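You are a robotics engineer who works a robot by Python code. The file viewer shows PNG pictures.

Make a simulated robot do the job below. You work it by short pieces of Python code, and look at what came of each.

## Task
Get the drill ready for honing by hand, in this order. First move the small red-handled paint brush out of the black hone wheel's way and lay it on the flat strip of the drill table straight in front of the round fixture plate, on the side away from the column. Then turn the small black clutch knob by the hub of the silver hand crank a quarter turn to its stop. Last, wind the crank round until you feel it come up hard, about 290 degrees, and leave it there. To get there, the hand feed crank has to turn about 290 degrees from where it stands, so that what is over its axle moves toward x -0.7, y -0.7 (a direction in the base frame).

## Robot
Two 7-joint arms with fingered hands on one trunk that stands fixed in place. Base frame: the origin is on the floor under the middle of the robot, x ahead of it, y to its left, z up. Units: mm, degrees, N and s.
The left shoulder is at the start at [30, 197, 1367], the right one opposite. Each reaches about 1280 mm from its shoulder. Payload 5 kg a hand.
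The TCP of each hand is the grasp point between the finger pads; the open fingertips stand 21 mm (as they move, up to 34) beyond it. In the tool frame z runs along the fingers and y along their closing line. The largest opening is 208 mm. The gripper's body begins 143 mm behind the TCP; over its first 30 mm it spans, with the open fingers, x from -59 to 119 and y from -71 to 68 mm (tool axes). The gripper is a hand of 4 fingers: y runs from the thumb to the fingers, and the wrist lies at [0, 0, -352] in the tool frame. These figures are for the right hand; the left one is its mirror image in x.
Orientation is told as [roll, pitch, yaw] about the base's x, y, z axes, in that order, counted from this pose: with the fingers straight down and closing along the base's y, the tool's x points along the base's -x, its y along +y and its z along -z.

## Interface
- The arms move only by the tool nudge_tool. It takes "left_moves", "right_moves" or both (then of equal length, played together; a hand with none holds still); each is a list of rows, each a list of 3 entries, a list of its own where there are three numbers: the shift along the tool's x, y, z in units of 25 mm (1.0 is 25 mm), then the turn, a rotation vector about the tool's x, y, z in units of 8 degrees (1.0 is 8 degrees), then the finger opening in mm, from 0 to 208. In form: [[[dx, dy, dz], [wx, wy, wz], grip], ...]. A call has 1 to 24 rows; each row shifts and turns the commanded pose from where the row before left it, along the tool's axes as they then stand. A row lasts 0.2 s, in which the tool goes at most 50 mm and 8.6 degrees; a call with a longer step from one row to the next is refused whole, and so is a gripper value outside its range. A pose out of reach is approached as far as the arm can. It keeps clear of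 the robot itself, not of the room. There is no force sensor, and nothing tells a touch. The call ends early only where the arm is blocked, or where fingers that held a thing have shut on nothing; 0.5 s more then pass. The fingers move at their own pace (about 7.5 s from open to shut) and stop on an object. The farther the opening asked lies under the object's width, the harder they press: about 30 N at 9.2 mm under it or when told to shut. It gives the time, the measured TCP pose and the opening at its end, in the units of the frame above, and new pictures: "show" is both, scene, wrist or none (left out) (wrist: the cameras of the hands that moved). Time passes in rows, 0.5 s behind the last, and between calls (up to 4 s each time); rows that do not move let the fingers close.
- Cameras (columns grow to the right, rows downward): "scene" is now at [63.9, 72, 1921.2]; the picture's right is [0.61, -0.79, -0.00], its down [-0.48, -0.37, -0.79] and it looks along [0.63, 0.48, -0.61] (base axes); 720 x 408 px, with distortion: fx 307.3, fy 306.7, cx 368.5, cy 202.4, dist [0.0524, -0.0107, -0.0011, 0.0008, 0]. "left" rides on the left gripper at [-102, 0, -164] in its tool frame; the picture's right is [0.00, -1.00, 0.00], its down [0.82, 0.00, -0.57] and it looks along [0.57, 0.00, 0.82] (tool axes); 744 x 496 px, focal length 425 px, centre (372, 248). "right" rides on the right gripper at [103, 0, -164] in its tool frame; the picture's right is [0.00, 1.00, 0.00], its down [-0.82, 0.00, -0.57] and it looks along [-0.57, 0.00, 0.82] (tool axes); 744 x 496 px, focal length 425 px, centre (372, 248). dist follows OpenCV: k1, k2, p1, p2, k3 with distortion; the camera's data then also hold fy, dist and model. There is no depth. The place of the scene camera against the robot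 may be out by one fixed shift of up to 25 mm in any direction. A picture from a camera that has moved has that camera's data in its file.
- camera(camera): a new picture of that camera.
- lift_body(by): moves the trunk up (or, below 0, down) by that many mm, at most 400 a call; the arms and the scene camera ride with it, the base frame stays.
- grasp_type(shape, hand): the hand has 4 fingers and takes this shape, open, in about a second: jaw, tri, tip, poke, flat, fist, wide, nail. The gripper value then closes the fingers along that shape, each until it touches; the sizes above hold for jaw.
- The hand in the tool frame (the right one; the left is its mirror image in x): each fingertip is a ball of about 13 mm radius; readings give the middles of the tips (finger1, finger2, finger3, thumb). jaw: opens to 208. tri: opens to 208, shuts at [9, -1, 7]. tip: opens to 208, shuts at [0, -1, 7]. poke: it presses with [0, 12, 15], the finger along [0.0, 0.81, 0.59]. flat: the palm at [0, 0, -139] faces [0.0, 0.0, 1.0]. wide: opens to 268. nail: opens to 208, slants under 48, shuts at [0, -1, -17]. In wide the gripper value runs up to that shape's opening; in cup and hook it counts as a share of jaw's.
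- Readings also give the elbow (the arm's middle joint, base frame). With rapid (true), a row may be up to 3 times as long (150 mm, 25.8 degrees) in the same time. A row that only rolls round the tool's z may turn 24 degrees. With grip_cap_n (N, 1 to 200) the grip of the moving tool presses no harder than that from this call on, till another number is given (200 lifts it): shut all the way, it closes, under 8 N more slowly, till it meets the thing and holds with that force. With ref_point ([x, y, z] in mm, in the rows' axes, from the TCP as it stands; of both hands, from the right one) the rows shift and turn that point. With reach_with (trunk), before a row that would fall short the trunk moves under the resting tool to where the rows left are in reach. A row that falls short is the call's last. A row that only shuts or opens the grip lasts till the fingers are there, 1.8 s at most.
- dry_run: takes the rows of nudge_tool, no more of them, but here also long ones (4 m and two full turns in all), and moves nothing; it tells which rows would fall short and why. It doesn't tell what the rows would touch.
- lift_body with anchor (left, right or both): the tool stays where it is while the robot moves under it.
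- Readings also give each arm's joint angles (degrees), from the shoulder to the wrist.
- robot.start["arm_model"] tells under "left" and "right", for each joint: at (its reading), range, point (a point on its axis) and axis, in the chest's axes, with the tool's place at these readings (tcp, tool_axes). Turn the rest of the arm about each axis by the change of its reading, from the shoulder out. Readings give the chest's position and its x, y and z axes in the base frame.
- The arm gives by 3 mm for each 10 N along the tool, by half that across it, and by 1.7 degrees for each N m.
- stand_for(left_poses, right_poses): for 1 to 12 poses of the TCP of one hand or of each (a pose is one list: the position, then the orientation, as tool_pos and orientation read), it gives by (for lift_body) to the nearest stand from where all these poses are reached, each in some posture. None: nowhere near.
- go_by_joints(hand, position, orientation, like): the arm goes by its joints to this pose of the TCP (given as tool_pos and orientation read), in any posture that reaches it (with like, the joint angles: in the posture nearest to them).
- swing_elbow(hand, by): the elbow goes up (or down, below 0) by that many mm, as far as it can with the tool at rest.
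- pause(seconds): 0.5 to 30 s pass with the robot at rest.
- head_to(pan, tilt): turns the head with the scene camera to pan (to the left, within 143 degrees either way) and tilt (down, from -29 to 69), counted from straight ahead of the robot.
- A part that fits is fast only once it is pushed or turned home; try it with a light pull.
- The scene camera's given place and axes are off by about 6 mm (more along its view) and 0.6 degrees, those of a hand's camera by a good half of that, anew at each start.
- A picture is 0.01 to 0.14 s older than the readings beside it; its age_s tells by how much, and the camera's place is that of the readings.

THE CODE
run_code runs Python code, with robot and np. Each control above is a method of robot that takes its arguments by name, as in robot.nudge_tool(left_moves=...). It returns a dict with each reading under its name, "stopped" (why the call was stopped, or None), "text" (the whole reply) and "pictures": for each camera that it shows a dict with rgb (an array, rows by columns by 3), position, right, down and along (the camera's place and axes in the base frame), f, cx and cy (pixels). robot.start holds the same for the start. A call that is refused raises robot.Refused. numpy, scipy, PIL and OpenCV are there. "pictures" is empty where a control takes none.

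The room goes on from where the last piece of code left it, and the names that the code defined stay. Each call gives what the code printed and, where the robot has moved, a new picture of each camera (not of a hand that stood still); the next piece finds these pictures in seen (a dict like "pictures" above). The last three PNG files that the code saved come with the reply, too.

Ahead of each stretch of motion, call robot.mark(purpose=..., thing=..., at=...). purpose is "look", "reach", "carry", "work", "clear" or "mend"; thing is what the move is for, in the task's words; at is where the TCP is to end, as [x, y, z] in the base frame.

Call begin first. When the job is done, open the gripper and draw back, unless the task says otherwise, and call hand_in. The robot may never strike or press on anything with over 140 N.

Request:
begin()

```text
The code runs in /workdir/runs/start0.
clock: 0.0
left_tool_pos: [523.5, 617.6, 1615.1]
left_orientation: [-0.1, 0.1, 0.0]
left_grip_width: 207.5
left_shape: jaw
left_fingertips: [[-37.0, 116.5, 8.1], [0.1, 117.3, 8.0], [36.7, 116.9, 8.0], [0.6, -119.8, 6.6]]
left_joint angles: [14.6, 14.5, -9.8, 45.6, -17.0, 110.8, 58.7]
left_elbow: [182.8, 396.7, 1776.4]
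right_tool_pos: [551.0, 53.3, 1647.2]
right_orientation: [0.0, 0.1, 0.0]
right_grip_width: 207.6
right_shape: jaw
right_fingertips: [[37.0, 116.3, 9.0], [0.1, 116.1, 9.3], [-37.2, 116.8, 9.4], [-0.1, -119.0, 6.3]]
right_joint angles: [-34.9, 26.9, 11.5, 55.4, -20.5, 111.6, -49.6]
right_elbow: [233.1, -194.2, 1802.7]
trunk travel left (down, up): [-219.0, 271.0]
chest position: [4.4, 2.7, 1365.5]
chest axes: [[1.0, 0.0, -0.0031], [0.0, 1.0, -0.0021], [0.0031, 0.0021, 1.0]]
head pan, tilt: [37.7, 37.5]
at 0 s; pictures: scene, right, left
```

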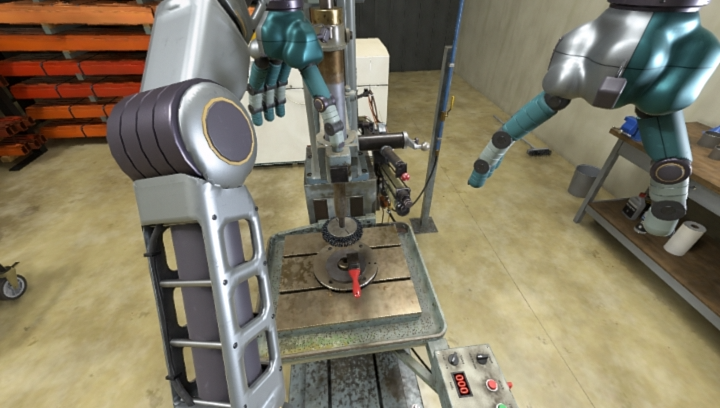

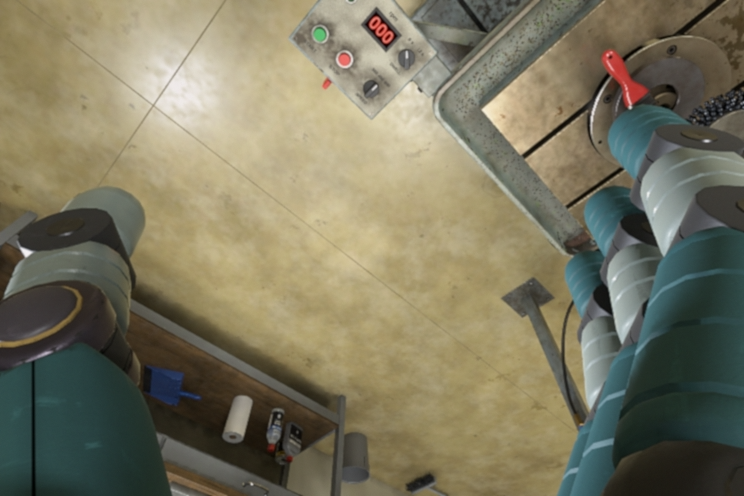

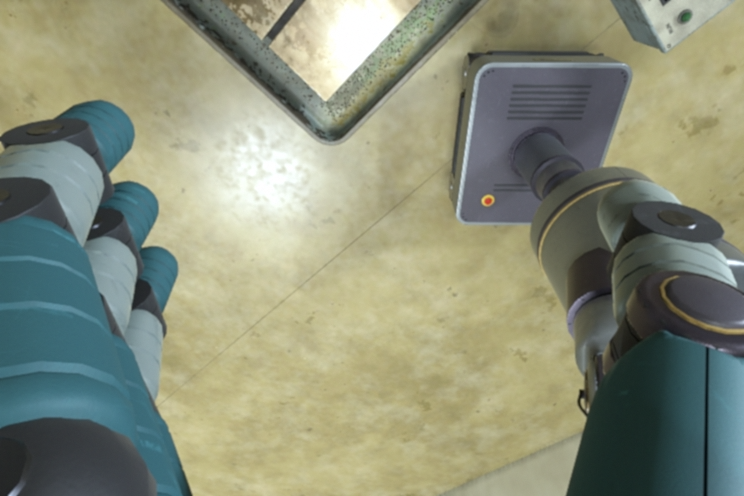

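```python
import numpy as np, cv2
from PIL import Image
s=robot.start
print(s.keys())
for k,v in s.items():
    if k not in('pictures','text'): print(k,v)
for k,p in s['pictures'].items():
    print(k,{a:b for a,b in p.items() if a!='rgb'})
def crop(p,box,sc,name):
    im=Image.fromarray(p['rgb']).crop(box)
    im=im.resize((int(im.width*sc),int(im.height*sc)),Image.BICUBIC)
    im.save(name)
P0=s['pictures']
crop(P0['scene'],(260,90,460,240),6,'a.png')
crop(P0['scene'],(260,200,460,370),6,'b.png')
crop(P0['right'],(444,0,744,280),4,'c.png')
```

```text
dict_keys(['stopped', 'text', 'clock', 'left_tool_pos', 'left_orientation', 'left_grip_width', 'left_shape', 'left_fingertips', 'left_joint angles', 'left_elbow', 'right_tool_pos', 'right_orientation', 'right_grip_width', 'right_shape', 'right_fingertips', 'right_joint angles', 'right_elbow', 'trunk travel left (down, up)', 'chest position', 'chest axes', 'head pan, tilt', 'pictures', 'arm_model'])
stopped None
clock 0.0
left_tool_pos [523.5, 617.6, 1615.1]
left_orientation [-0.1, 0.1, 0.0]
left_grip_width 207.5
left_shape jaw
left_fingertips [[-37.0, 116.5, 8.1], [0.1, 117.3, 8.0], [36.7, 116.9, 8.0], [0.6, -119.8, 6.6]]
left_joint angles [14.6, 14.5, -9.8, 45.6, -17.0, 110.8, 58.7]
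left_elbow [182.8, 396.7, 1776.4]
right_tool_pos [551.0, 53.3, 1647.2]
right_orientation [0.0, 0.1, 0.0]
right_grip_width 207.6
right_shape jaw
right_fingertips [[37.0, 116.3, 9.0], [0.1, 116.1, 9.3], [-37.2, 116.8, 9.4], [-0.1, -119.0, 6.3]]
right_joint angles [-34.9, 26.9, 11.5, 55.4, -20.5, 111.6, -49.6]
right_elbow [233.1, -194.2, 1802.7]
trunk travel left (down, up) [-219.0, 271.0]
chest position [4.4, 2.7, 1365.5]
chest axes [[1.0, 0.0, -0.0031], [0.0, 1.0, -0.0021], [0.0031, 0.0021, 1.0]]
head pan, tilt [37.7, 37.5]
arm_model {'left': {'at': [14.56, 14.53, -9.81, 45.57, -16.95, 110.76, 58.74], 'range': [[-129.0, 129.0], [-84.0, 118.0], [-147.0, 147.0], [2.0, 147.0], [-164.0, 164.0], [-115.0, 115.0], [-172.0, 172.0]], 'point': [[26.3, 133.3, -165.1], [25.7, 194.0, 2.2], [60.2, 249.9, 129.8], [178.6, 393.0, 411.8], [272.1, 464.5, 501.1], [511.6, 609.9, 609.2], [511.9, 610.1, 539.2]], 'axis': [[-0.0029, 0.3409, 0.9401], [-0.2505, 0.9099, -0.3308], [-0.24, -0.3893, -0.8893], [-0.4066, 0.8722, -0.2721], [-0.7976, -0.4841, -0.36], [-0.5188, 0.8549, -0.0001], [-0.0052, -0.003, 1.0]], 'slides': [False, False, False, False, False, False, False], 'tcp': [513.4, 610.9, 257.1], 'tool_axes': [[-1.0, 0.0, -0.0052], [0.0, 1.0, 0.003], [0.0052, 0.003, -1.0]]}, 'right': {'at': [-34.85, 26.89, 11.48, 55.43, -20.54, 111.59, -49.62], 'range': [[-129.0, 129.0], [-84.0, 118.0], [-147.0, 147.0], [2.0, 147.0], [-164.0, 164.0], [-115.0, 115.0], [-172.0, 172.0]], 'point': [[26.3, -138.4, -165.7], [25.7, -199.7, 1.4], [78.6, -209.1, 134.5], [228.0, -197.4, 437.1], [326.1, -133.7, 527.3], [538.2, 46.8, 639.4], [538.6, 47.1, 569.4]], 'axis': [[0.0029, 0.3449, -0.9387], [-0.5724, 0.7703, 0.2812], [0.3683, -0.065, 0.9275], [-0.7067, 0.6287, 0.3246], [0.7064, 0.6013, 0.3734], [-0.6479, 0.7617, -0.0008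], [0.005, 0.0032, -1.0]], 'slides': [False, False, False, False, False, False, False], 'tcp': [540.0, 48.0, 287.3], 'tool_axes': [[-1.0, -0.0001, -0.005], [-0.0001, 1.0, 0.0032], [0.005, 0.0032, -1.0]]}}
scene {'position': array([  63.9,   72. , 1921.2]), 'right': array([ 6.116e-01, -7.911e-01, -2.000e-04]), 'down': array([-0.4839, -0.3739, -0.7912]), 'along': array([ 0.6259,  0.4841, -0.6115]), 'f': 307.3, 'cx': 368.5, 'cy': 202.4, 'fy': 306.7, 'dist': array([ 0.0524, -0.0107, -0.0011,  0.0008,  0.    ]), 'model': 'radial', 'age_s': 0.108}
right {'position': array([ 449.3,   56.3, 1811.4]), 'right': array([ 0.0049,  1.    , -0.0016]), 'down': array([ 0.8212, -0.0031,  0.5707]), 'along': array([ 0.5707, -0.0041, -0.8212]), 'f': 424.6, 'cx': 372.0, 'cy': 248.0, 'age_s': 0.101}
left {'position': array([ 626.5,  619.7, 1777.7]), 'right': array([ 0.0042, -1.    ,  0.0019]), 'down': array([-0.8197, -0.0024,  0.5728]), 'along': array([-0.5728, -0.0039, -0.8197]), 'f': 424.6, 'cx': 372.0, 'cy': 248.0, 'age_s': 0.093}
at 0 s; pictures: a.png, b.png, c.png
```

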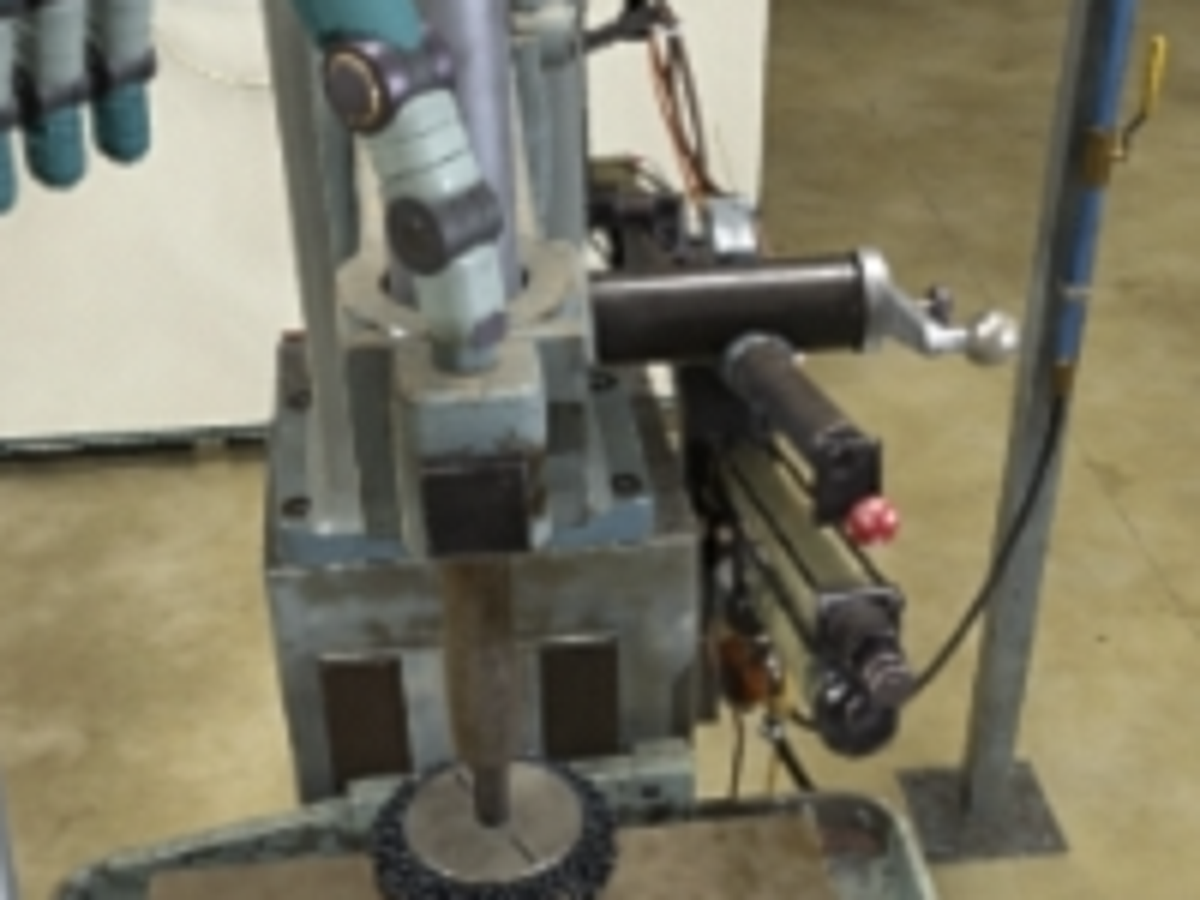

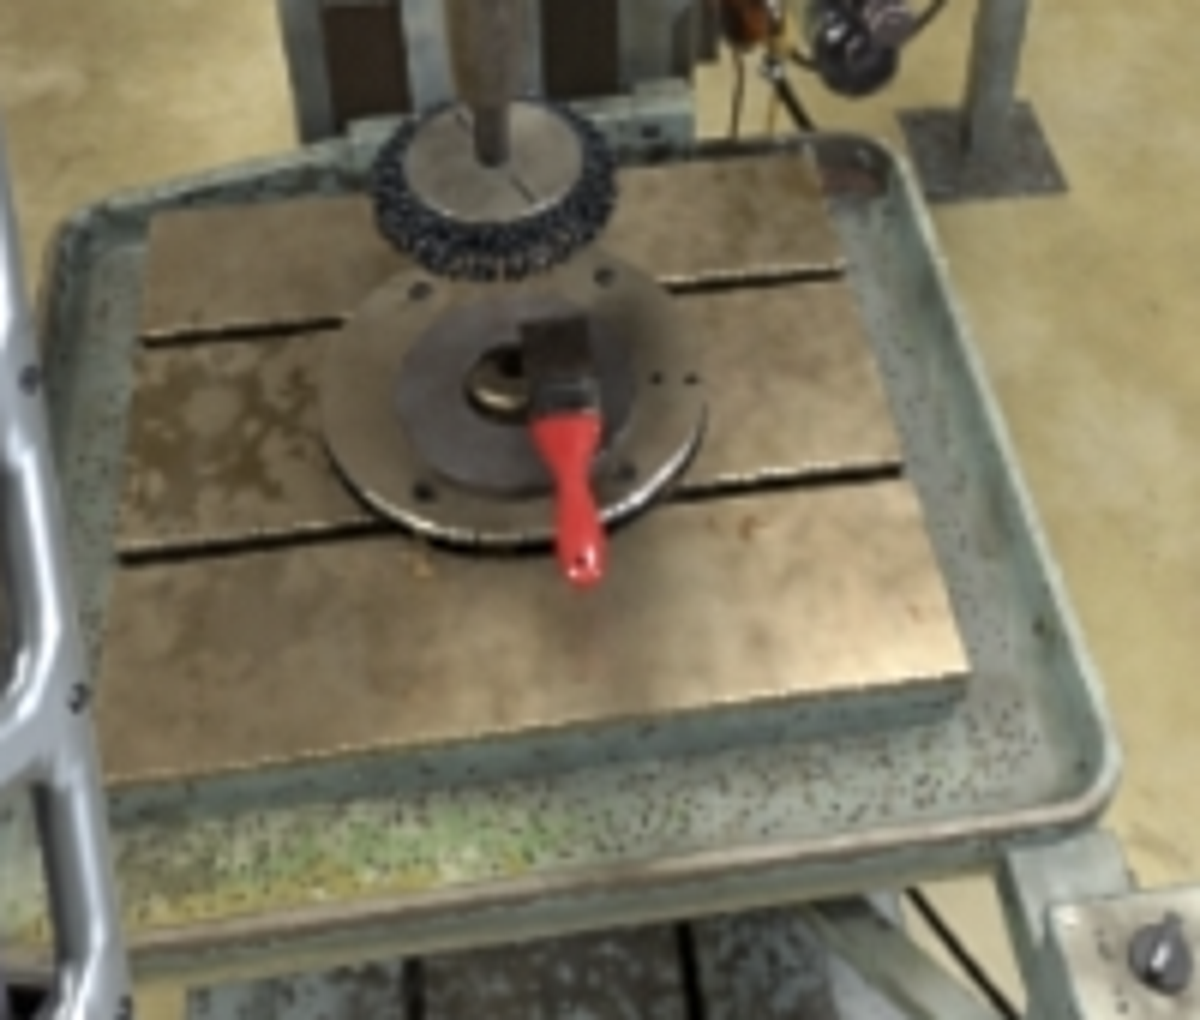

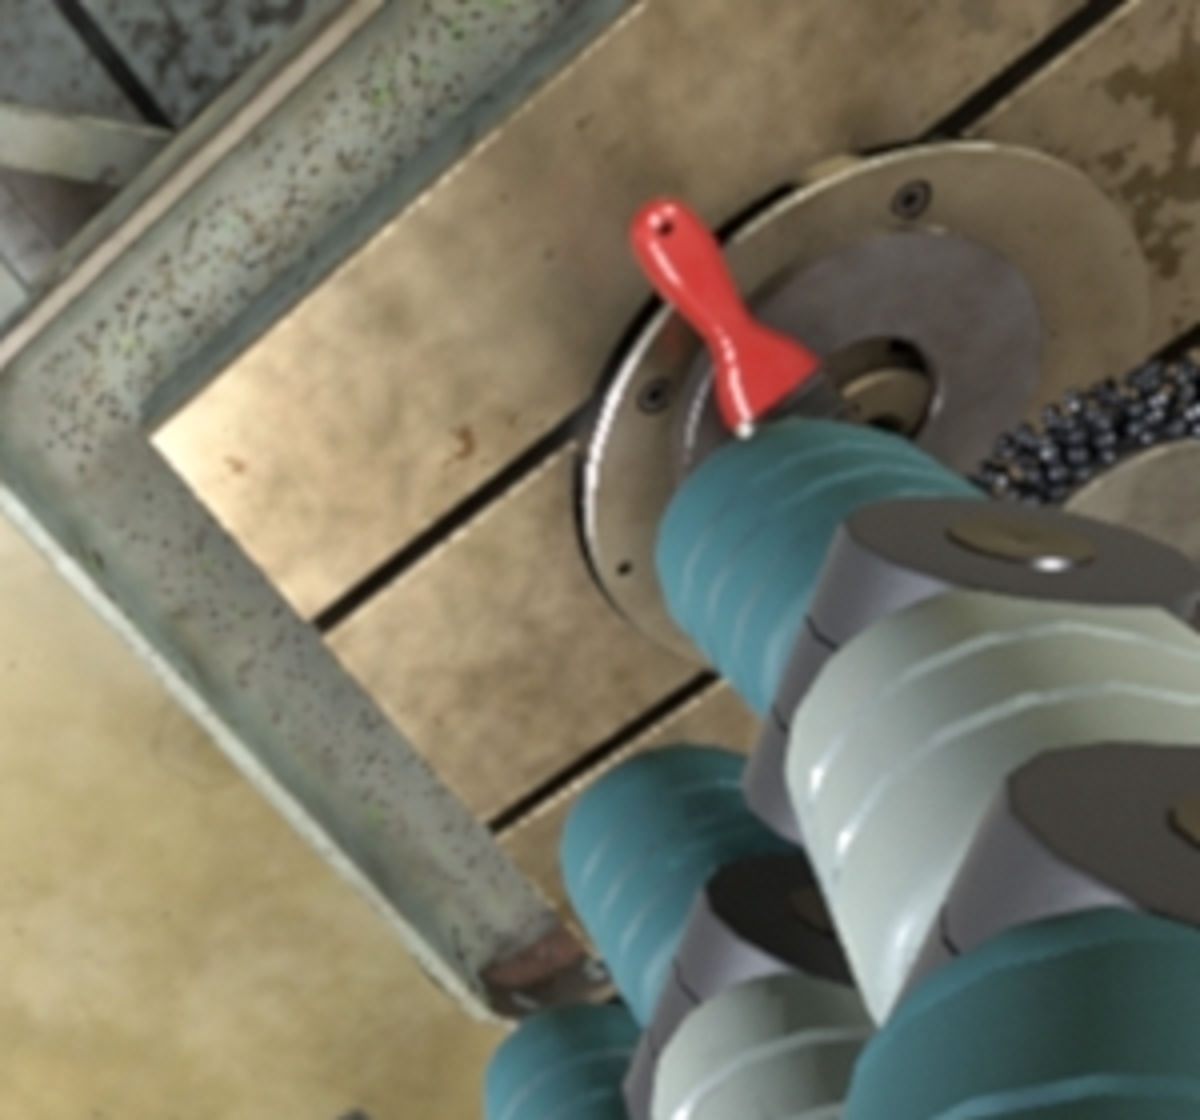

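```python
from scipy.spatial.transform import Rotation as Rot
np.set_printoptions(precision=1,suppress=True)
def ray(p,u,v):
    fx=p['f'];fy=p.get('fy',fx)
    if 'dist' in p:
        K=np.array([[fx,0,p['cx']],[0,fy,p['cy']],[0,0,1.]])
        x,y=cv2.undistortPoints(np.array([[[u,v]]],float),K,np.array(p['dist'],float))[0,0]
    else:
        x,y=(u-p['cx'])/fx,(v-p['cy'])/fy
    d=x*np.array(p['right'])+y*np.array(p['down'])+np.array(p['along'])
    return np.array(p['position'],float),d/np.linalg.norm(d)
def proj(p,X):
    X=np.atleast_2d(np.array(X,float))-p['position']
    c=np.stack([X@p['right'],X@p['down'],X@p['along']],1)
    fx=p['f'];fy=p.get('fy',fx)
    K=np.array([[fx,0,p['cx']],[0,fy,p['cy']],[0,0,1.]])
    uv,_=cv2.projectPoints(c,np.zeros(3),np.zeros(3),K,np.array(p.get('dist',np.zeros(5)),float))
    return uv[:,0]
def tri(*obs):
    A=np.zeros((3,3));b=np.zeros(3);rs=[]
    for p,u,v in obs:
        o,d=ray(p,u,v);M=np.eye(3)-np.outer(d,d);A+=M;b+=M@o;rs.append((o,M))
    X=np.linalg.solve(A,b)
    return X,[round(float(np.linalg.norm(M@(X-o))),1) for o,M in rs]
def onz(p,u,v,z):
    o,d=ray(p,u,v);return o+d*(z-o[2])/d[2]
def cb(x,y): return (260+x/6-.5,200+y/6-.5)
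def cc(x,y): return (444+x/4-.5,y/4-.5)
S=P0['scene'];Rr=P0['right'];L=P0['left']
pairs={'hole':((581,562),(665,227)),'tblFR':((968,671),(150,436)),'slot1R':((905,474),(324,634)),'slot2R':((848,274),(495,835)),
'screwFL':((424,491),(911,198)),'screwFR':((622,471),(655,396)),'smallhole':((691,379),(624,568)),'ferR':((599,412),(738,434)),'ferL':((531,420),(821,364))}
for k,(a,b) in pairs.items():
    print(k,*tri((S,*cb(*a)),(Rr,*cc(*b))))
crop(L,(140,0,500,160),3,'a.png')
crop(S,(220,0,520,200),4,'b.png')
```

```text
hole [628.1 557.6 873.1] [15.3, 15.3]
tblFR [744.6 321.2 830.8] [17.9, 17.9]
slot1R [883.3 455.5 792. ] [13.6, 13.6]
slot2R [1035.5  605.5  786.5] [13.7, 13.7]
screwFL [620.4 697.3 844.7] [15.4, 15.4]
screwFR [722.8 597.9 840.5] [16.4, 16.4]
smallhole [825.1 612.7 836.2] [16.2, 16.2]
ferR [734.8 630.6 871.8] [14.2, 14.2]
ferL [697.2 662.2 874.2] [15.2, 15.2]
at 0 s; pictures: a.png, b.png
```

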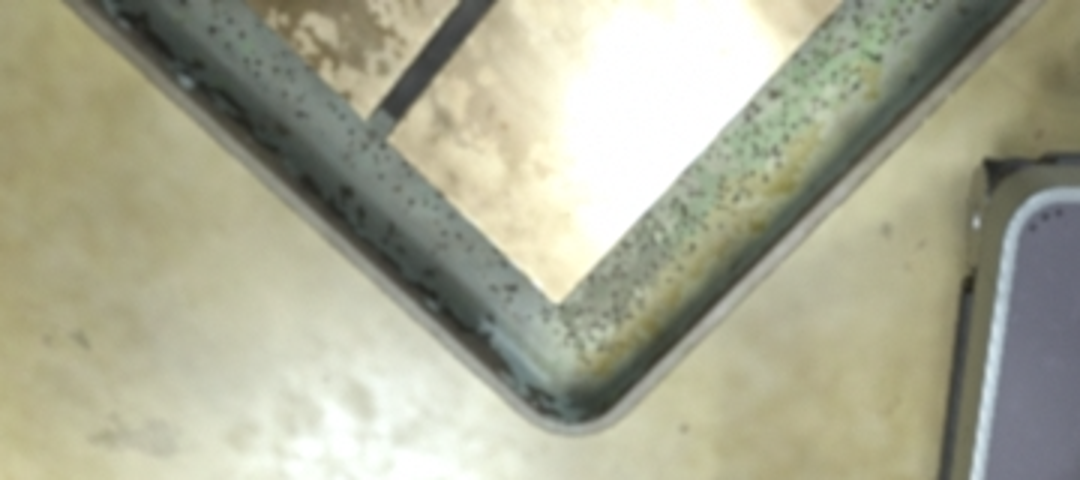

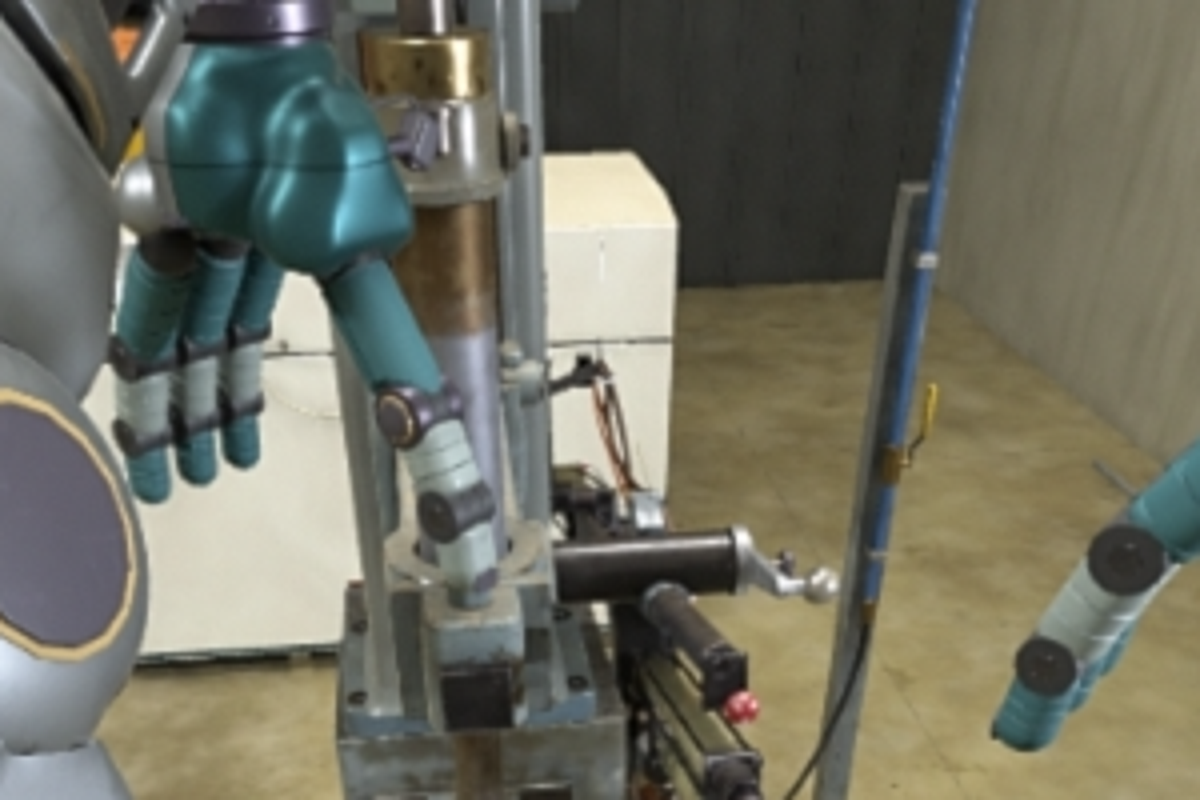

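```python
from PIL import ImageDraw
R0=np.diag([-1.,1,-1])
def Rm(o): return Rot.from_euler('xyz',o,degrees=True).as_matrix()@R0
def ori(R): return Rot.from_matrix(R@R0.T).as_euler('xyz',degrees=True)
def tips(r,h): return np.array(r[h+'_tool_pos'])+np.array(r[h+'_fingertips'])@Rm(r[h+'_orientation']).T
def ov(p,box,sc,name,pts=(),rad=None,lines=(),grid=0):
    im=Image.fromarray(p['rgb']).crop(box)
    im=im.resize((int(im.width*sc),int(im.height*sc)),Image.BICUBIC)
    d=ImageDraw.Draw(im)
    f=lambda X:(proj(p,X)+.5-box[:2])*sc
    for X in pts:
        x,y=f(X)[0]
        r=3 if rad is None else rad*p['f']/((X-p['position'])@p['along'])*sc
        d.ellipse([x-r,y-r,x+r,y+r],outline=(255,255,0))
    for l in lines:
        d.line([tuple(q) for q in f(l)],fill=(0,255,255))
    if grid:
        for u in range(-(-box[0]//grid)*grid,box[2],grid):
            x=(u+.5-box[0])*sc; d.line([x,0,x,8],fill=(255,0,0)); d.text((x+2,8),str(u),fill=(255,0,0))
        for v in range(-(-box[1]//grid)*grid,box[3],grid):
            y=(v+.5-box[1])*sc; d.line([0,y,8,y],fill=(255,0,0)); d.text((10,y-4),str(v),fill=(255,0,0))
    im.save(name)
T=np.vstack([tips(s,'left'),tips(s,'right')])
print(T,proj(S,T))
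ov(S,(235,80,365,170),9,'a.png',T,13)
ov(S,(450,130,700,260),5,'b.png',T,13)
ov(Rr,(0,0,744,496),1.7,'c.png',tips(s,'right'),13)
```

```text
[[ 560.5  734.1 1606.7]
 [ 523.4  734.9 1606.9]
 [ 486.8  734.5 1607. ]
 [ 522.9  497.8 1608.7]
 [ 514.   169.6 1638.3]
 [ 550.9  169.4 1637.9]
 [ 588.2  170.1 1637.7]
 [ 551.1  -65.7 1640.9]] [[285.8 112.6]
 [274.3 116.8]
 [262.7 121.2]
 [343.3 142.2]
 [490.9 183.6]
 [499.1 174.1]
 [506.2 165. ]
 [687.1 231.4]]
at 0 s; pictures: a.png, b.png, c.png
```

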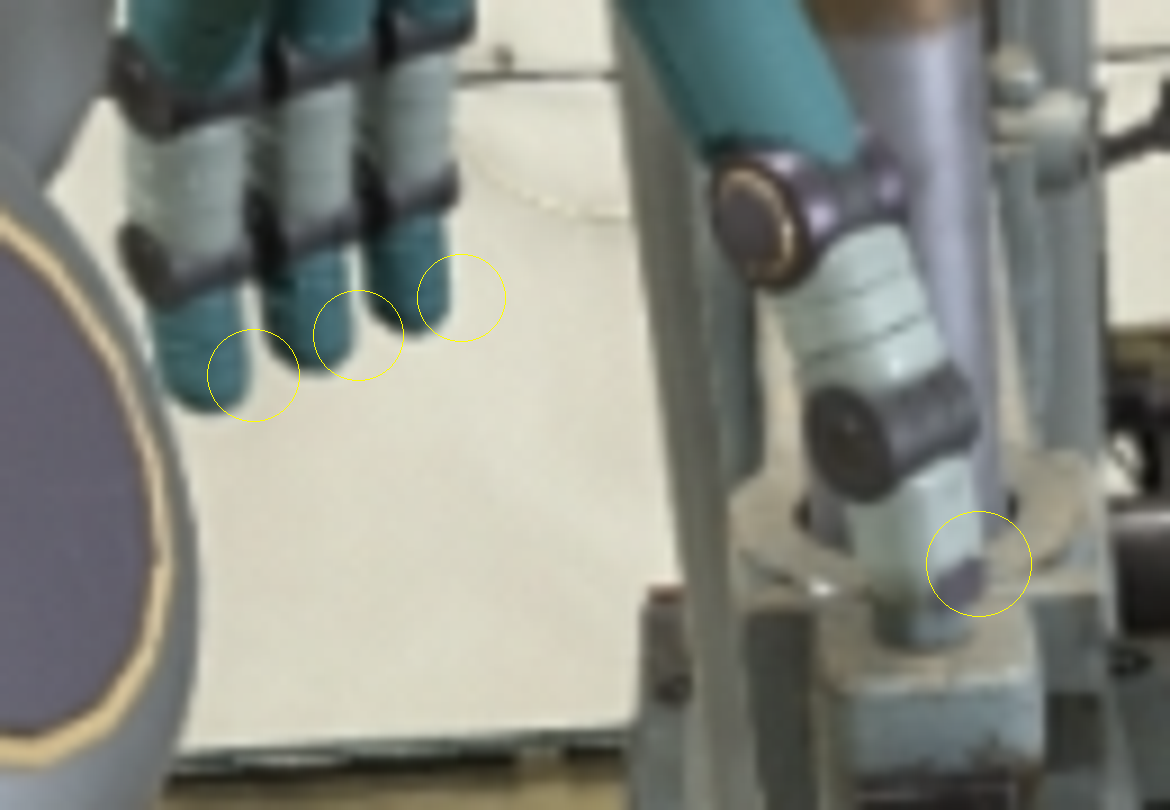

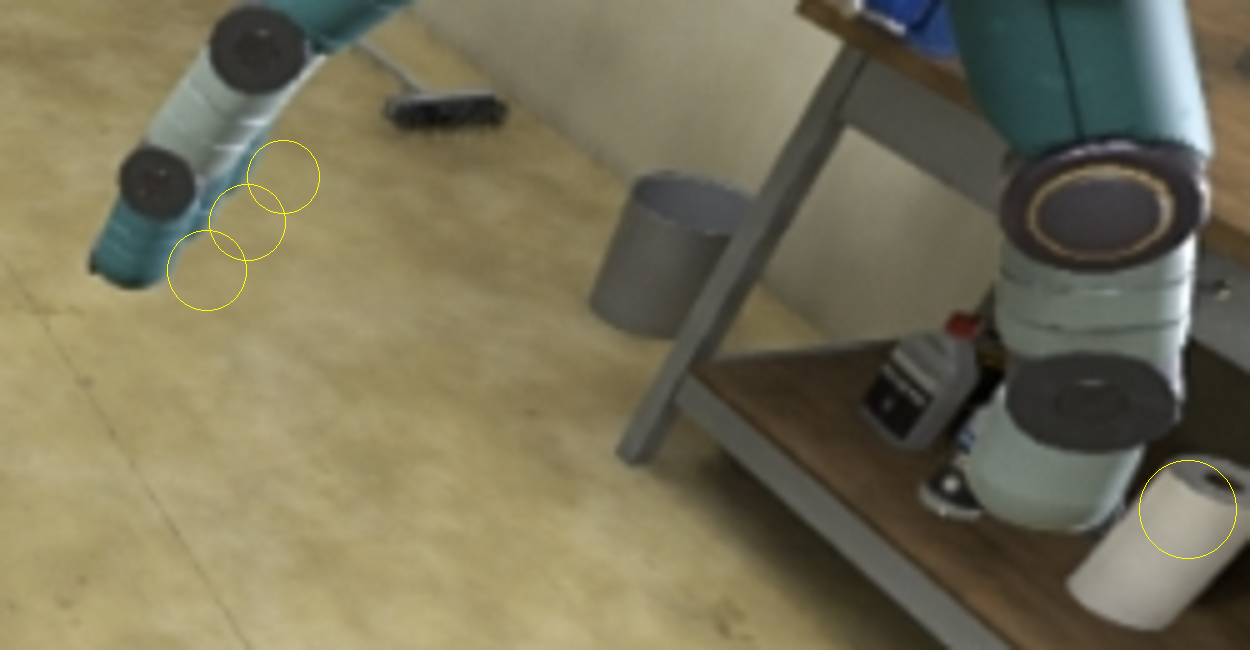

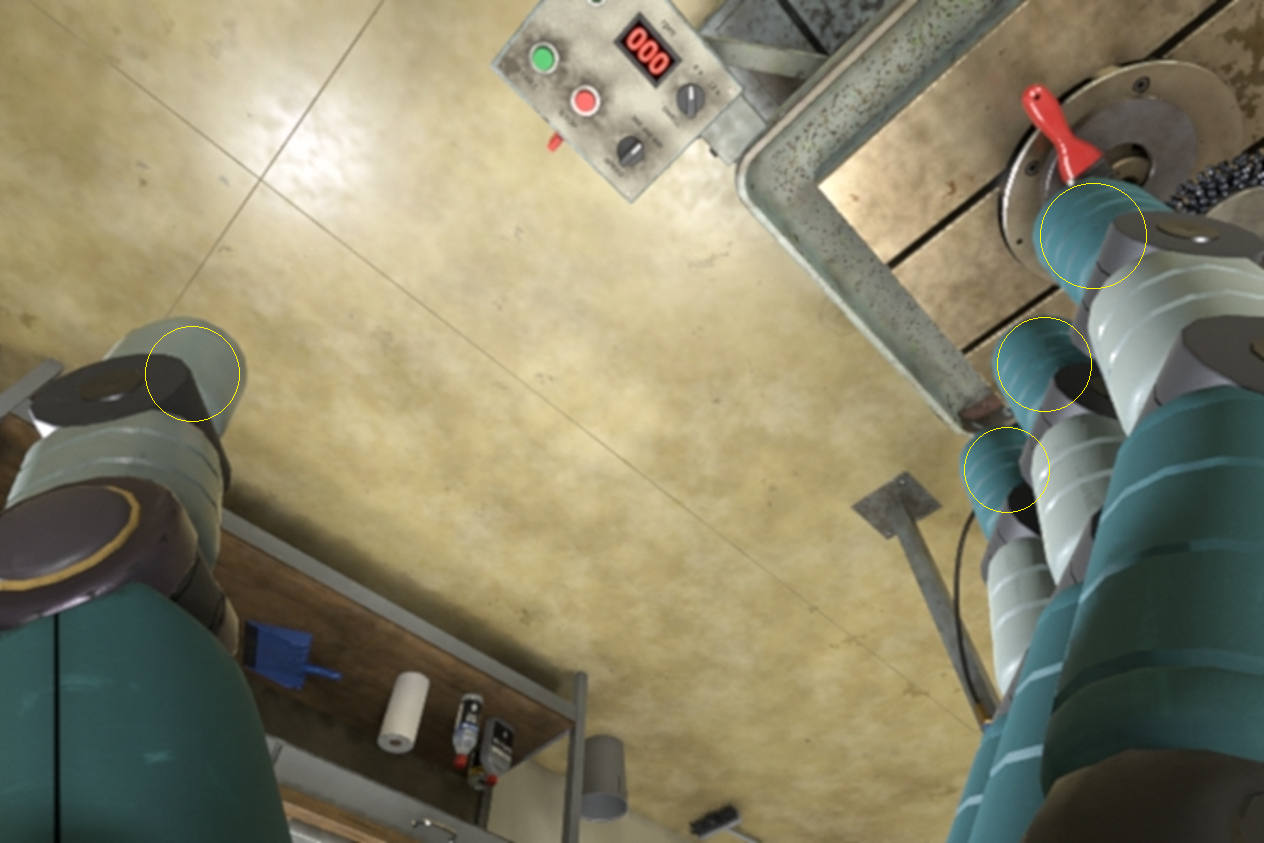

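```python
ov(S,(400,200,540,408),5,'a.png',grid=10)
ov(Rr,(280,0,580,340),3.3,'b.png',grid=20)
ov(S,(500,100,720,280),5,'c.png',grid=10)
```

```text
at 0 s; pictures: a.png, b.png, c.png
```

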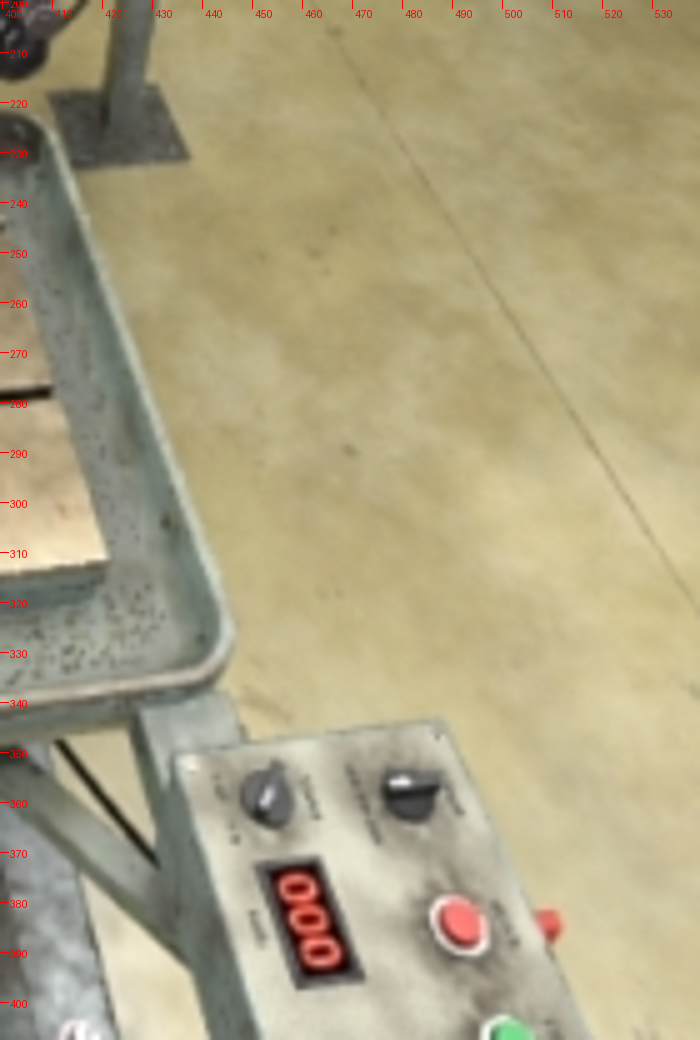

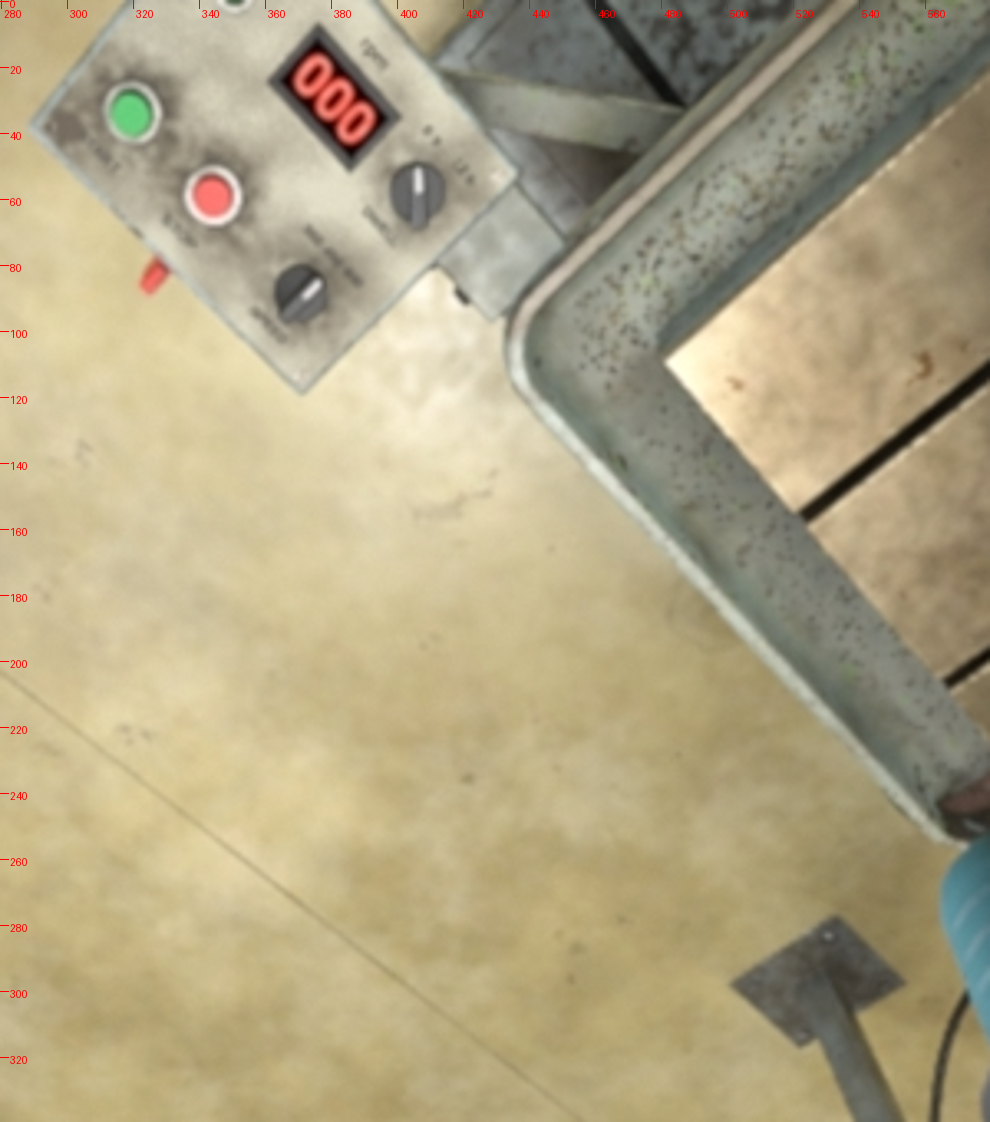

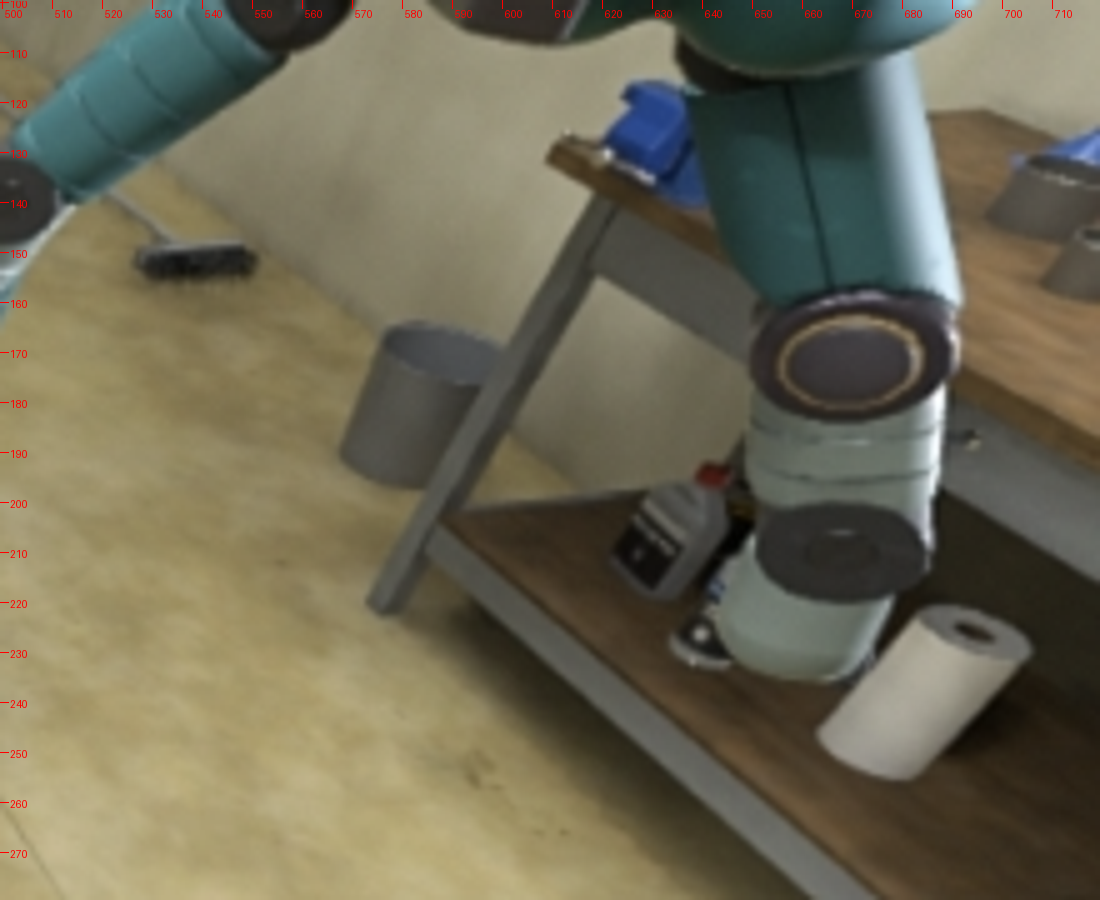

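```python
from scipy.optimize import least_squares
def adj(p,x,world=False):
    # x: shift (cam axes or world) + rotation in cam axes (deg)
    q=dict(p);A=np.stack([p['right'],p['down'],p['along']],1)
    q['position']=np.array(p['position'])+(x[:3] if world else A@x[:3])
    A=A@Rot.from_rotvec(np.radians(x[3:6])).as_matrix()
    q['right'],q['down'],q['along']=A.T
    return q
def px(box,sc): return lambda x,y:(box[0]+x/sc-.5,box[1]+y/sc-.5)
a_=px((400,200),5);b_=px((280,0),3.3);c_=px((500,100),5);r_=px((0,0),1.7);l_=px((140,0),3)
IM={'S0':('scene',S),'R0':('right',Rr),'L0':('left',L)}
OBS={k:[('S0',*cb(*a)),('R0',*cc(*b))] for k,(a,b) in pairs.items()}
OBS['slot1R']=[('S0',*cb(905,476)),('R0',*cc(314,621))]
OBS['slot2R']=[('S0',*cb(848,276)),('R0',*cc(488,825))]
OBS.update({'boxC1':[('S0',*a_(443,719)),('R0',*b_(302,394))],'boxC2':[('S0',*a_(174,757)),('R0',*b_(519,177))],
'red':[('S0',*a_(460,922)),('R0',*b_(213,195))],'disp':[('S0',*a_(310,921)),('R0',*b_(334,98))],
'fl1':[('S0',*a_(190,158)),('R0',*b_(729,984))],'fl2':[('S0',*a_(156,84)),('R0',*b_(802,1047))],'fl3':[('S0',*a_(46,92)),('R0',*b_(908,982))],
'fl4':[('S0',*a_(350,451)),('R0',*b_(468,778))],'fl5':[('S0',*c_(384,607)),('R0',*r_(580,675))],'roll':[('S0',*c_(974,631)),('R0',*r_(397,742))],
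'slot1L':[('S0',*cb(118,563)),('L0',*l_(385,139))],'rust':[('S0',*cb(748,525)),('R0',*cc(463,441))]})
FIX=[('S0',T[2],257.2,120.3,.7),('S0',T[1],268.9,116.1,.7),('S0',T[0],280.1,112.1,.7),('S0',T[4],476.1,179.5,1.2),('S0',T[3],336.9,143.5,2.5),('S0',T[7],656,224.5,3)]
ZG={'fl1':0,'fl2':0,'fl3':0,'fl4':0,'fl5':0}
SAME=[['tblFR','slot1R','slot2R','slot1L','rust']]
CAL={'scene':np.zeros(6),'right':np.zeros(6),'left':np.zeros(6)}
def C(name,p): return adj(p,CAL[name],name=='scene')
def BA(verbose=True):
    global PT
    ks=list(OBS)
    X0=[tri(*[(C(*IM[i]),u,v) for i,u,v in OBS[k]])[0] for k in ks]
    def f(x,show=False):
        cal={'scene':x[:6],'right':x[6:12],'left':x[12:18]}
        cams={i:adj(p,cal[n],n=='scene') for i,(n,p) in IM.items()}
        P=dict(zip(ks,x[18:].reshape(-1,3)))
        r=[x[:3]/15,x[3:6]/.5,x[6:9]/2.5,x[9:12]/.3,x[12:15]/2.5,x[15:18]/.3]
        for k in ks:
            e=[(proj(cams[i],P[k])[0]-(u,v)) for i,u,v in OBS[k]]
            r+= [q/.6 for q in e]
            if show: print(k,P[k],np.array(e).ravel())
        for i,X,u,v,sg in FIX:
            r.append((proj(cams[i],X)[0]-(u,v))/sg)
            if show: print('fix',r[-1]*sg)
        for k,z in ZG.items(): r.append([(P[k][2]-z)/6])
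        for g in SAME:
            z=np.array([P[k][2] for k in g]);r.append((z-z.mean())/1.)
        return np.concatenate(r)
    sol=least_squares(f,np.concatenate([CAL['scene'],CAL['right'],CAL['left'],np.ravel(X0)]),loss='soft_l1',x_scale='jac')
    x=sol.x
    CAL.update(scene=x[:6],right=x[6:12],left=x[12:18]);PT=dict(zip(ks,x[18:].reshape(-1,3)))
    with np.printoptions(precision=2): print(CAL,sol.cost)
    if verbose:f(x,True)
BA()
```

```text
{'scene': array([ -6.62, -21.08,   8.48,  -0.24,   0.41,   0.27]), 'right': array([ 0.15,  1.  , -1.  , -0.25,  0.26,  0.08]), 'left': array([-0.24,  0.28,  0.07, -0.07, -0.05, -0.04])} 6.019667763866449
hole [629.3 546.1 875.8] [0.1 0.1 0.  0. ]
tblFR [752.1 312.4 817.9] [ 0.3  0.1  0.2 -0. ]
slot1R [866.3 430.3 817.8] [ 0.1 -0.3 -0.  -0.1]
slot2R [1011.9  575.4  817.9] [-0.4 -0.2 -0.2  0. ]
screwFL [620.5 682.8 851.7] [0.2 0.3 0.1 0.1]
screwFR [722.4 583.5 847.3] [0.2 0.3 0.1 0.1]
smallhole [821.  594.9 849.8] [0. 0. 0. 0.]
ferR [731.8 613.6 885.1] [-0.2 -0.3 -0.1 -0.1]
ferL [695.2 645.3 885.6] [0.1 0.1 0.1 0. ]
boxC1 [763.   55.6 855.7] [-0.2 -0.1 -0.1  0. ]
boxC2 [627.4 194.5 845.9] [-0.3 -0.2 -0.2 -0. ]
red [632.9   0.9 868.8] [ 0.1  0.   0.1 -0. ]
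disp [580.  76. 859.] [-0.2 -0.1 -0.1  0. ]
fl1 [2070.3  787.7   -0.2] [ 0.3  0.1  0.2 -0. ]
fl2 [2220.2  941.5    0. ] [-0.2 -0.3 -0.1 -0.1]
fl3 [2067.8 1094.3    0.2] [-0.1  0.1 -0.   0.1]
fl4 [1642.5  309.8   -0.3] [ 0.1 -0.1  0.  -0.1]
fl5 [2973.1 -161.6    0. ] [ 0.3  0.1  0.3 -0. ]
roll [2691.4 -732.3  458.9] [-0.2  0.2 -0.2  0.2]
slot1L [463.7 834.1 817.9] [ 0.1  0.  -0.   0. ]
rust [756.2 495.6 817.9] [0.1 0.5 0.1 0.2]
fix [0.1 0.1]
fix [-0.1 -0.1]
fix [-0.  -0.2]
fix [-0.1  0.5]
fix [-1.  -2.8]
fix [ 1.4 -0.7]
at 0 s; pictures: none, as the robot has not moved
```

```python
ea=np.array([1,-1,0])/2**.5; eb=np.array([1,1,0])/2**.5; ez=np.array([0,0,1.])
E=np.stack([ea,eb,ez],1)
D=lambda X:np.asarray(X)@E
W=lambda *x:E@np.array(x if len(x)==3 else x[0],float)
for k in PT: print(k,D(PT[k]))
Sc=C('scene',S);Rc=C('right',Rr)
def onpl(p,u,v,n,c):
    o,d=ray(p,u,v);return o+d*(c-o@n)/(d@n)
print('cam',D(Sc['position']))
for n,q,z in [('plate L',(320,400),849),('plate R',(708,400),849),('plate F',(520,536),849),('disc L',(393,400),872),('disc R',(645,385),872),('disc F',(520,485),872),('disc B',(512,296),872),('hole c',(508,380),872),('bristle L',(521,322),882),('bristle R',(588,316),882),('end',(583,587),876)]:
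    print(n,D(onz(Sc,*cb(*q),z)))
for n,q in [('wheel top c',(493,160)),('wheelL',(373,190)),('wheelR',(620,175))]:
    print(n,D(onpl(Sc,*cb(*q),eb,1030)))
ca=px((260,90),6)
for n,q in [('hub',(878,300)),('knob',(938,300)),('ball',(993,338)),('red',(873,520)),('blk',(855,715)),('front block',(475,510)),('blocktop',(480,400)),('ring',(455,290)),('spindle top',(478,560))]:
    print(n,[D(onpl(Sc,*ca(*q),eb,b)) for b in (800,900,1000,1100,1200,1300)])
ov(S,(380,120,445,170),16,'a.png',grid=5)
```

```text
hole [ 58.8 831.1 875.8]
tblFR [310.9 752.7 817.9]
slot1R [308.3 916.8 817.8]
slot2R [ 308.7 1122.4  817.9]
screwFL [-44.1 921.5 851.7]
screwFR [ 98.2 923.4 847.3]
smallhole [ 159.9 1001.2  849.8]
ferR [ 83.6 951.4 885.1]
ferL [ 35.3 947.9 885.6]
boxC1 [500.2 578.9 855.7]
boxC2 [306.1 581.2 845.9]
red [446.9 448.1 868.8]
disp [356.3 463.9 859. ]
fl1 [ 907.  2020.9   -0.2]
fl2 [ 904.2 2235.7    0. ]
fl3 [ 688.4 2235.9    0.2]
fl4 [ 942.4 1380.5   -0.3]
fl5 [2216.5 1988.1    0. ]
roll [2421.  1385.3  458.9]
slot1L [-261.9  917.7  817.9]
rust [184.3 885.1 817.9]
cam [   4.5   76.5 1929.7]
plate L [-119.1 1020.   849. ]
plate R [169.4 980.3 849. ]
plate F [ 20.  877.8 849. ]
disc L [-63.5 992.5 872. ]
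disc R [121.9 981.4 872. ]
disc F [ 23.  903.3 872. ]
disc B [  30.9 1084.6  872. ]
hole c [  21.6 1000.   872. ]
bristle L [  35.4 1047.2  882. ]
bristle R [  86.6 1046.4  882. ]
end [ 57.9 811.9 876. ]
wheel top c [  22.6 1030.  1065.8]
wheelL [ -61.4 1030.  1048.1]
wheelR [ 111.  1030.  1040.6]
hub [array([ 202.9,  800. , 1560.7]), array([ 230.3,  900. , 1509.7]), array([ 257.7, 1000. , 1458.8]), array([ 285.1, 1100. , 1407.8]), array([ 312.6, 1200. , 1356.8]), array([ 340. , 1300. , 1305.8])]
knob [array([ 230.1,  800. , 1558.8]), array([ 261.2,  900. , 1507.6]), array([ 292.4, 1000. , 1456.3]), array([ 323.6, 1100. , 1405.1]), array([ 354.8, 1200. , 1353.8]), array([ 386. , 1300. , 1302.5])]
ball [array([ 257.4,  800. , 1538.2]), array([ 292.4,  900. , 1484.1]), array([ 327.4, 1000. , 1430. ]), array([ 362.3, 1100. , 1375.9]), array([ 397.3, 1200. , 1321.8]), array([ 432.3, 1300. , 1267.7])]
red [array([ 209.5,  800. , 1445.2]), array([ 237.9,  900. , 1378.2]), array([ 266.2, 1000. , 1311.2]), array([ 294.6, 1100. , 1244.3]), array([ 322.9, 1200. , 1177.3]), array([ 351.2, 1300. , 1110.3])]
blk [array([ 209.1,  800. , 1324.6]), array([ 237.4,  900. , 1240.9]), array([ 265.7, 1000. , 1157.3]), array([ 294. , 1100. , 1073.6]), array([ 322.2, 1200. ,  990. ]), array([ 350.5, 1300. ,  906.4])]
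front block [array([  20.3,  800. , 1467.3]), array([  22.4,  900. , 1403.4]), array([  24.6, 1000. , 1339.5]), array([  26.8, 1100. , 1275.6]), array([  29. , 1200. , 1211.7]), array([  31.1, 1300. , 1147.8])]
blocktop [array([  25.9,  800. , 1524.4]), array([  28.9,  900. , 1468.4]), array([  31.8, 1000. , 1412.4]), array([  34.8, 1100. , 1356.4]), array([  37.7, 1200. , 1300.4]), array([  40.7, 1300. , 1244.4])]
ring [array([  18.5,  800. , 1577.7]), array([  20.4,  900. , 1529.1]), array([  22.3, 1000. , 1480.5]), array([  24.3, 1100. , 1431.8]), array([  26.2, 1200. , 1383.2]), array([  28.1, 1300. , 1334.5])]
spindle top [array([  20. ,  800. , 1439.4]), array([  22.1,  900. , 1371.7]), array([  24.3, 1000. , 1303.9]), array([  26.4, 1100. , 1236.2]), array([  28.6, 1200. , 1168.4]), array([  30.7, 1300. , 1100.6])]
at 0 s; pictures: a.png
```

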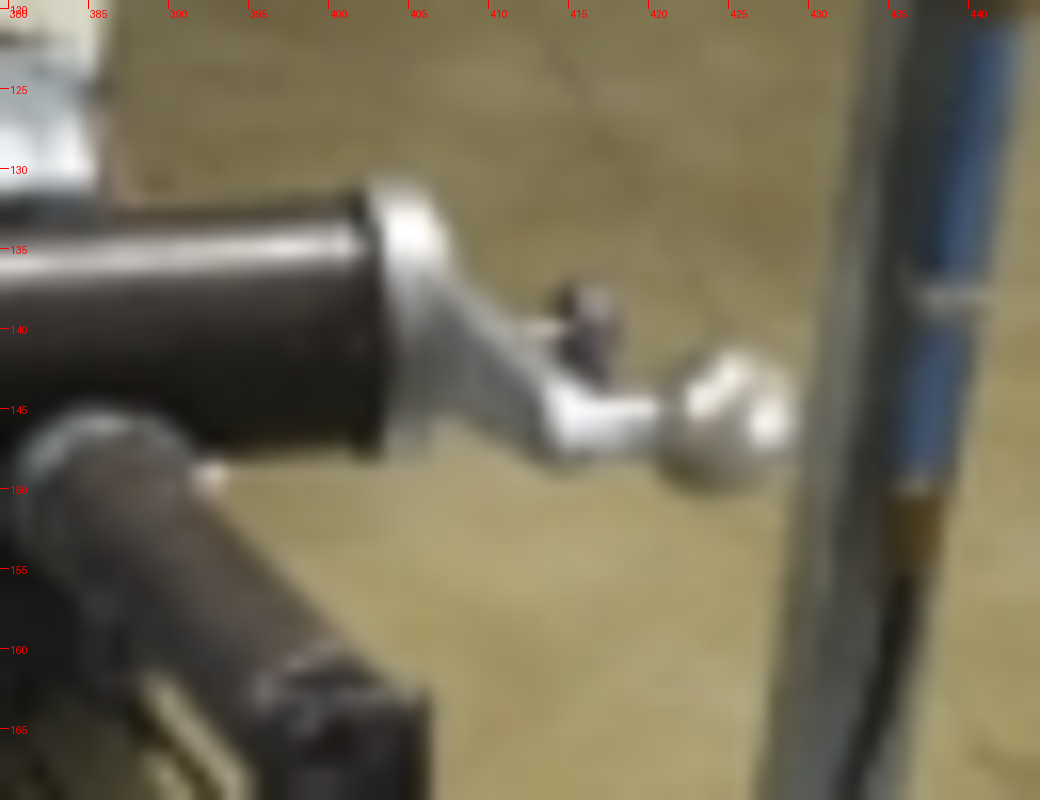

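```python
robot.mark(purpose='reach',thing='small red-handled paint brush',at=[672,590,882])
r=robot.grasp_type(shape='tip',hand='left')
print(r['text'])
```

```text
clock: 0.9
left_tool_pos: [523.8, 617.3, 1615.0]
left_orientation: [-0.1, 0.1, 0.0]
left_grip_width: 207.6
left_shape: tip
left_fingertips: [[-37.0, 161.8, -18.6], [0.1, 117.3, 8.0], [36.5, 161.7, -18.5], [0.6, -119.8, 6.6]]
left_joint angles: [14.5, 14.6, -9.8, 45.5, -17.0, 110.8, 58.7]
left_elbow: [185.8, 397.9, 1771.5]
right_tool_pos: [551.4, 52.9, 1646.8]
right_orientation: [0.0, 0.2, 0.0]
right_grip_width: 207.6
right_shape: jaw
right_fingertips: [[37.0, 116.3, 9.0], [0.1, 116.1, 9.3], [-37.2, 116.8, 9.4], [-0.1, -119.0, 6.3]]
right_joint angles: [-34.8, 27.0, 11.5, 55.3, -20.6, 111.7, -49.7]
right_elbow: [233.8, -193.3, 1803.1]
trunk travel left (down, up): [-219.0, 271.0]
chest position: [4.5, 2.6, 1365.5]
chest axes: [[1.0, 0.0, -0.0032], [0.0, 1.0, -0.002], [0.0032, 0.002, 1.0]]
head pan, tilt: [37.7, 37.5]
at 1 s; pictures: scene
```

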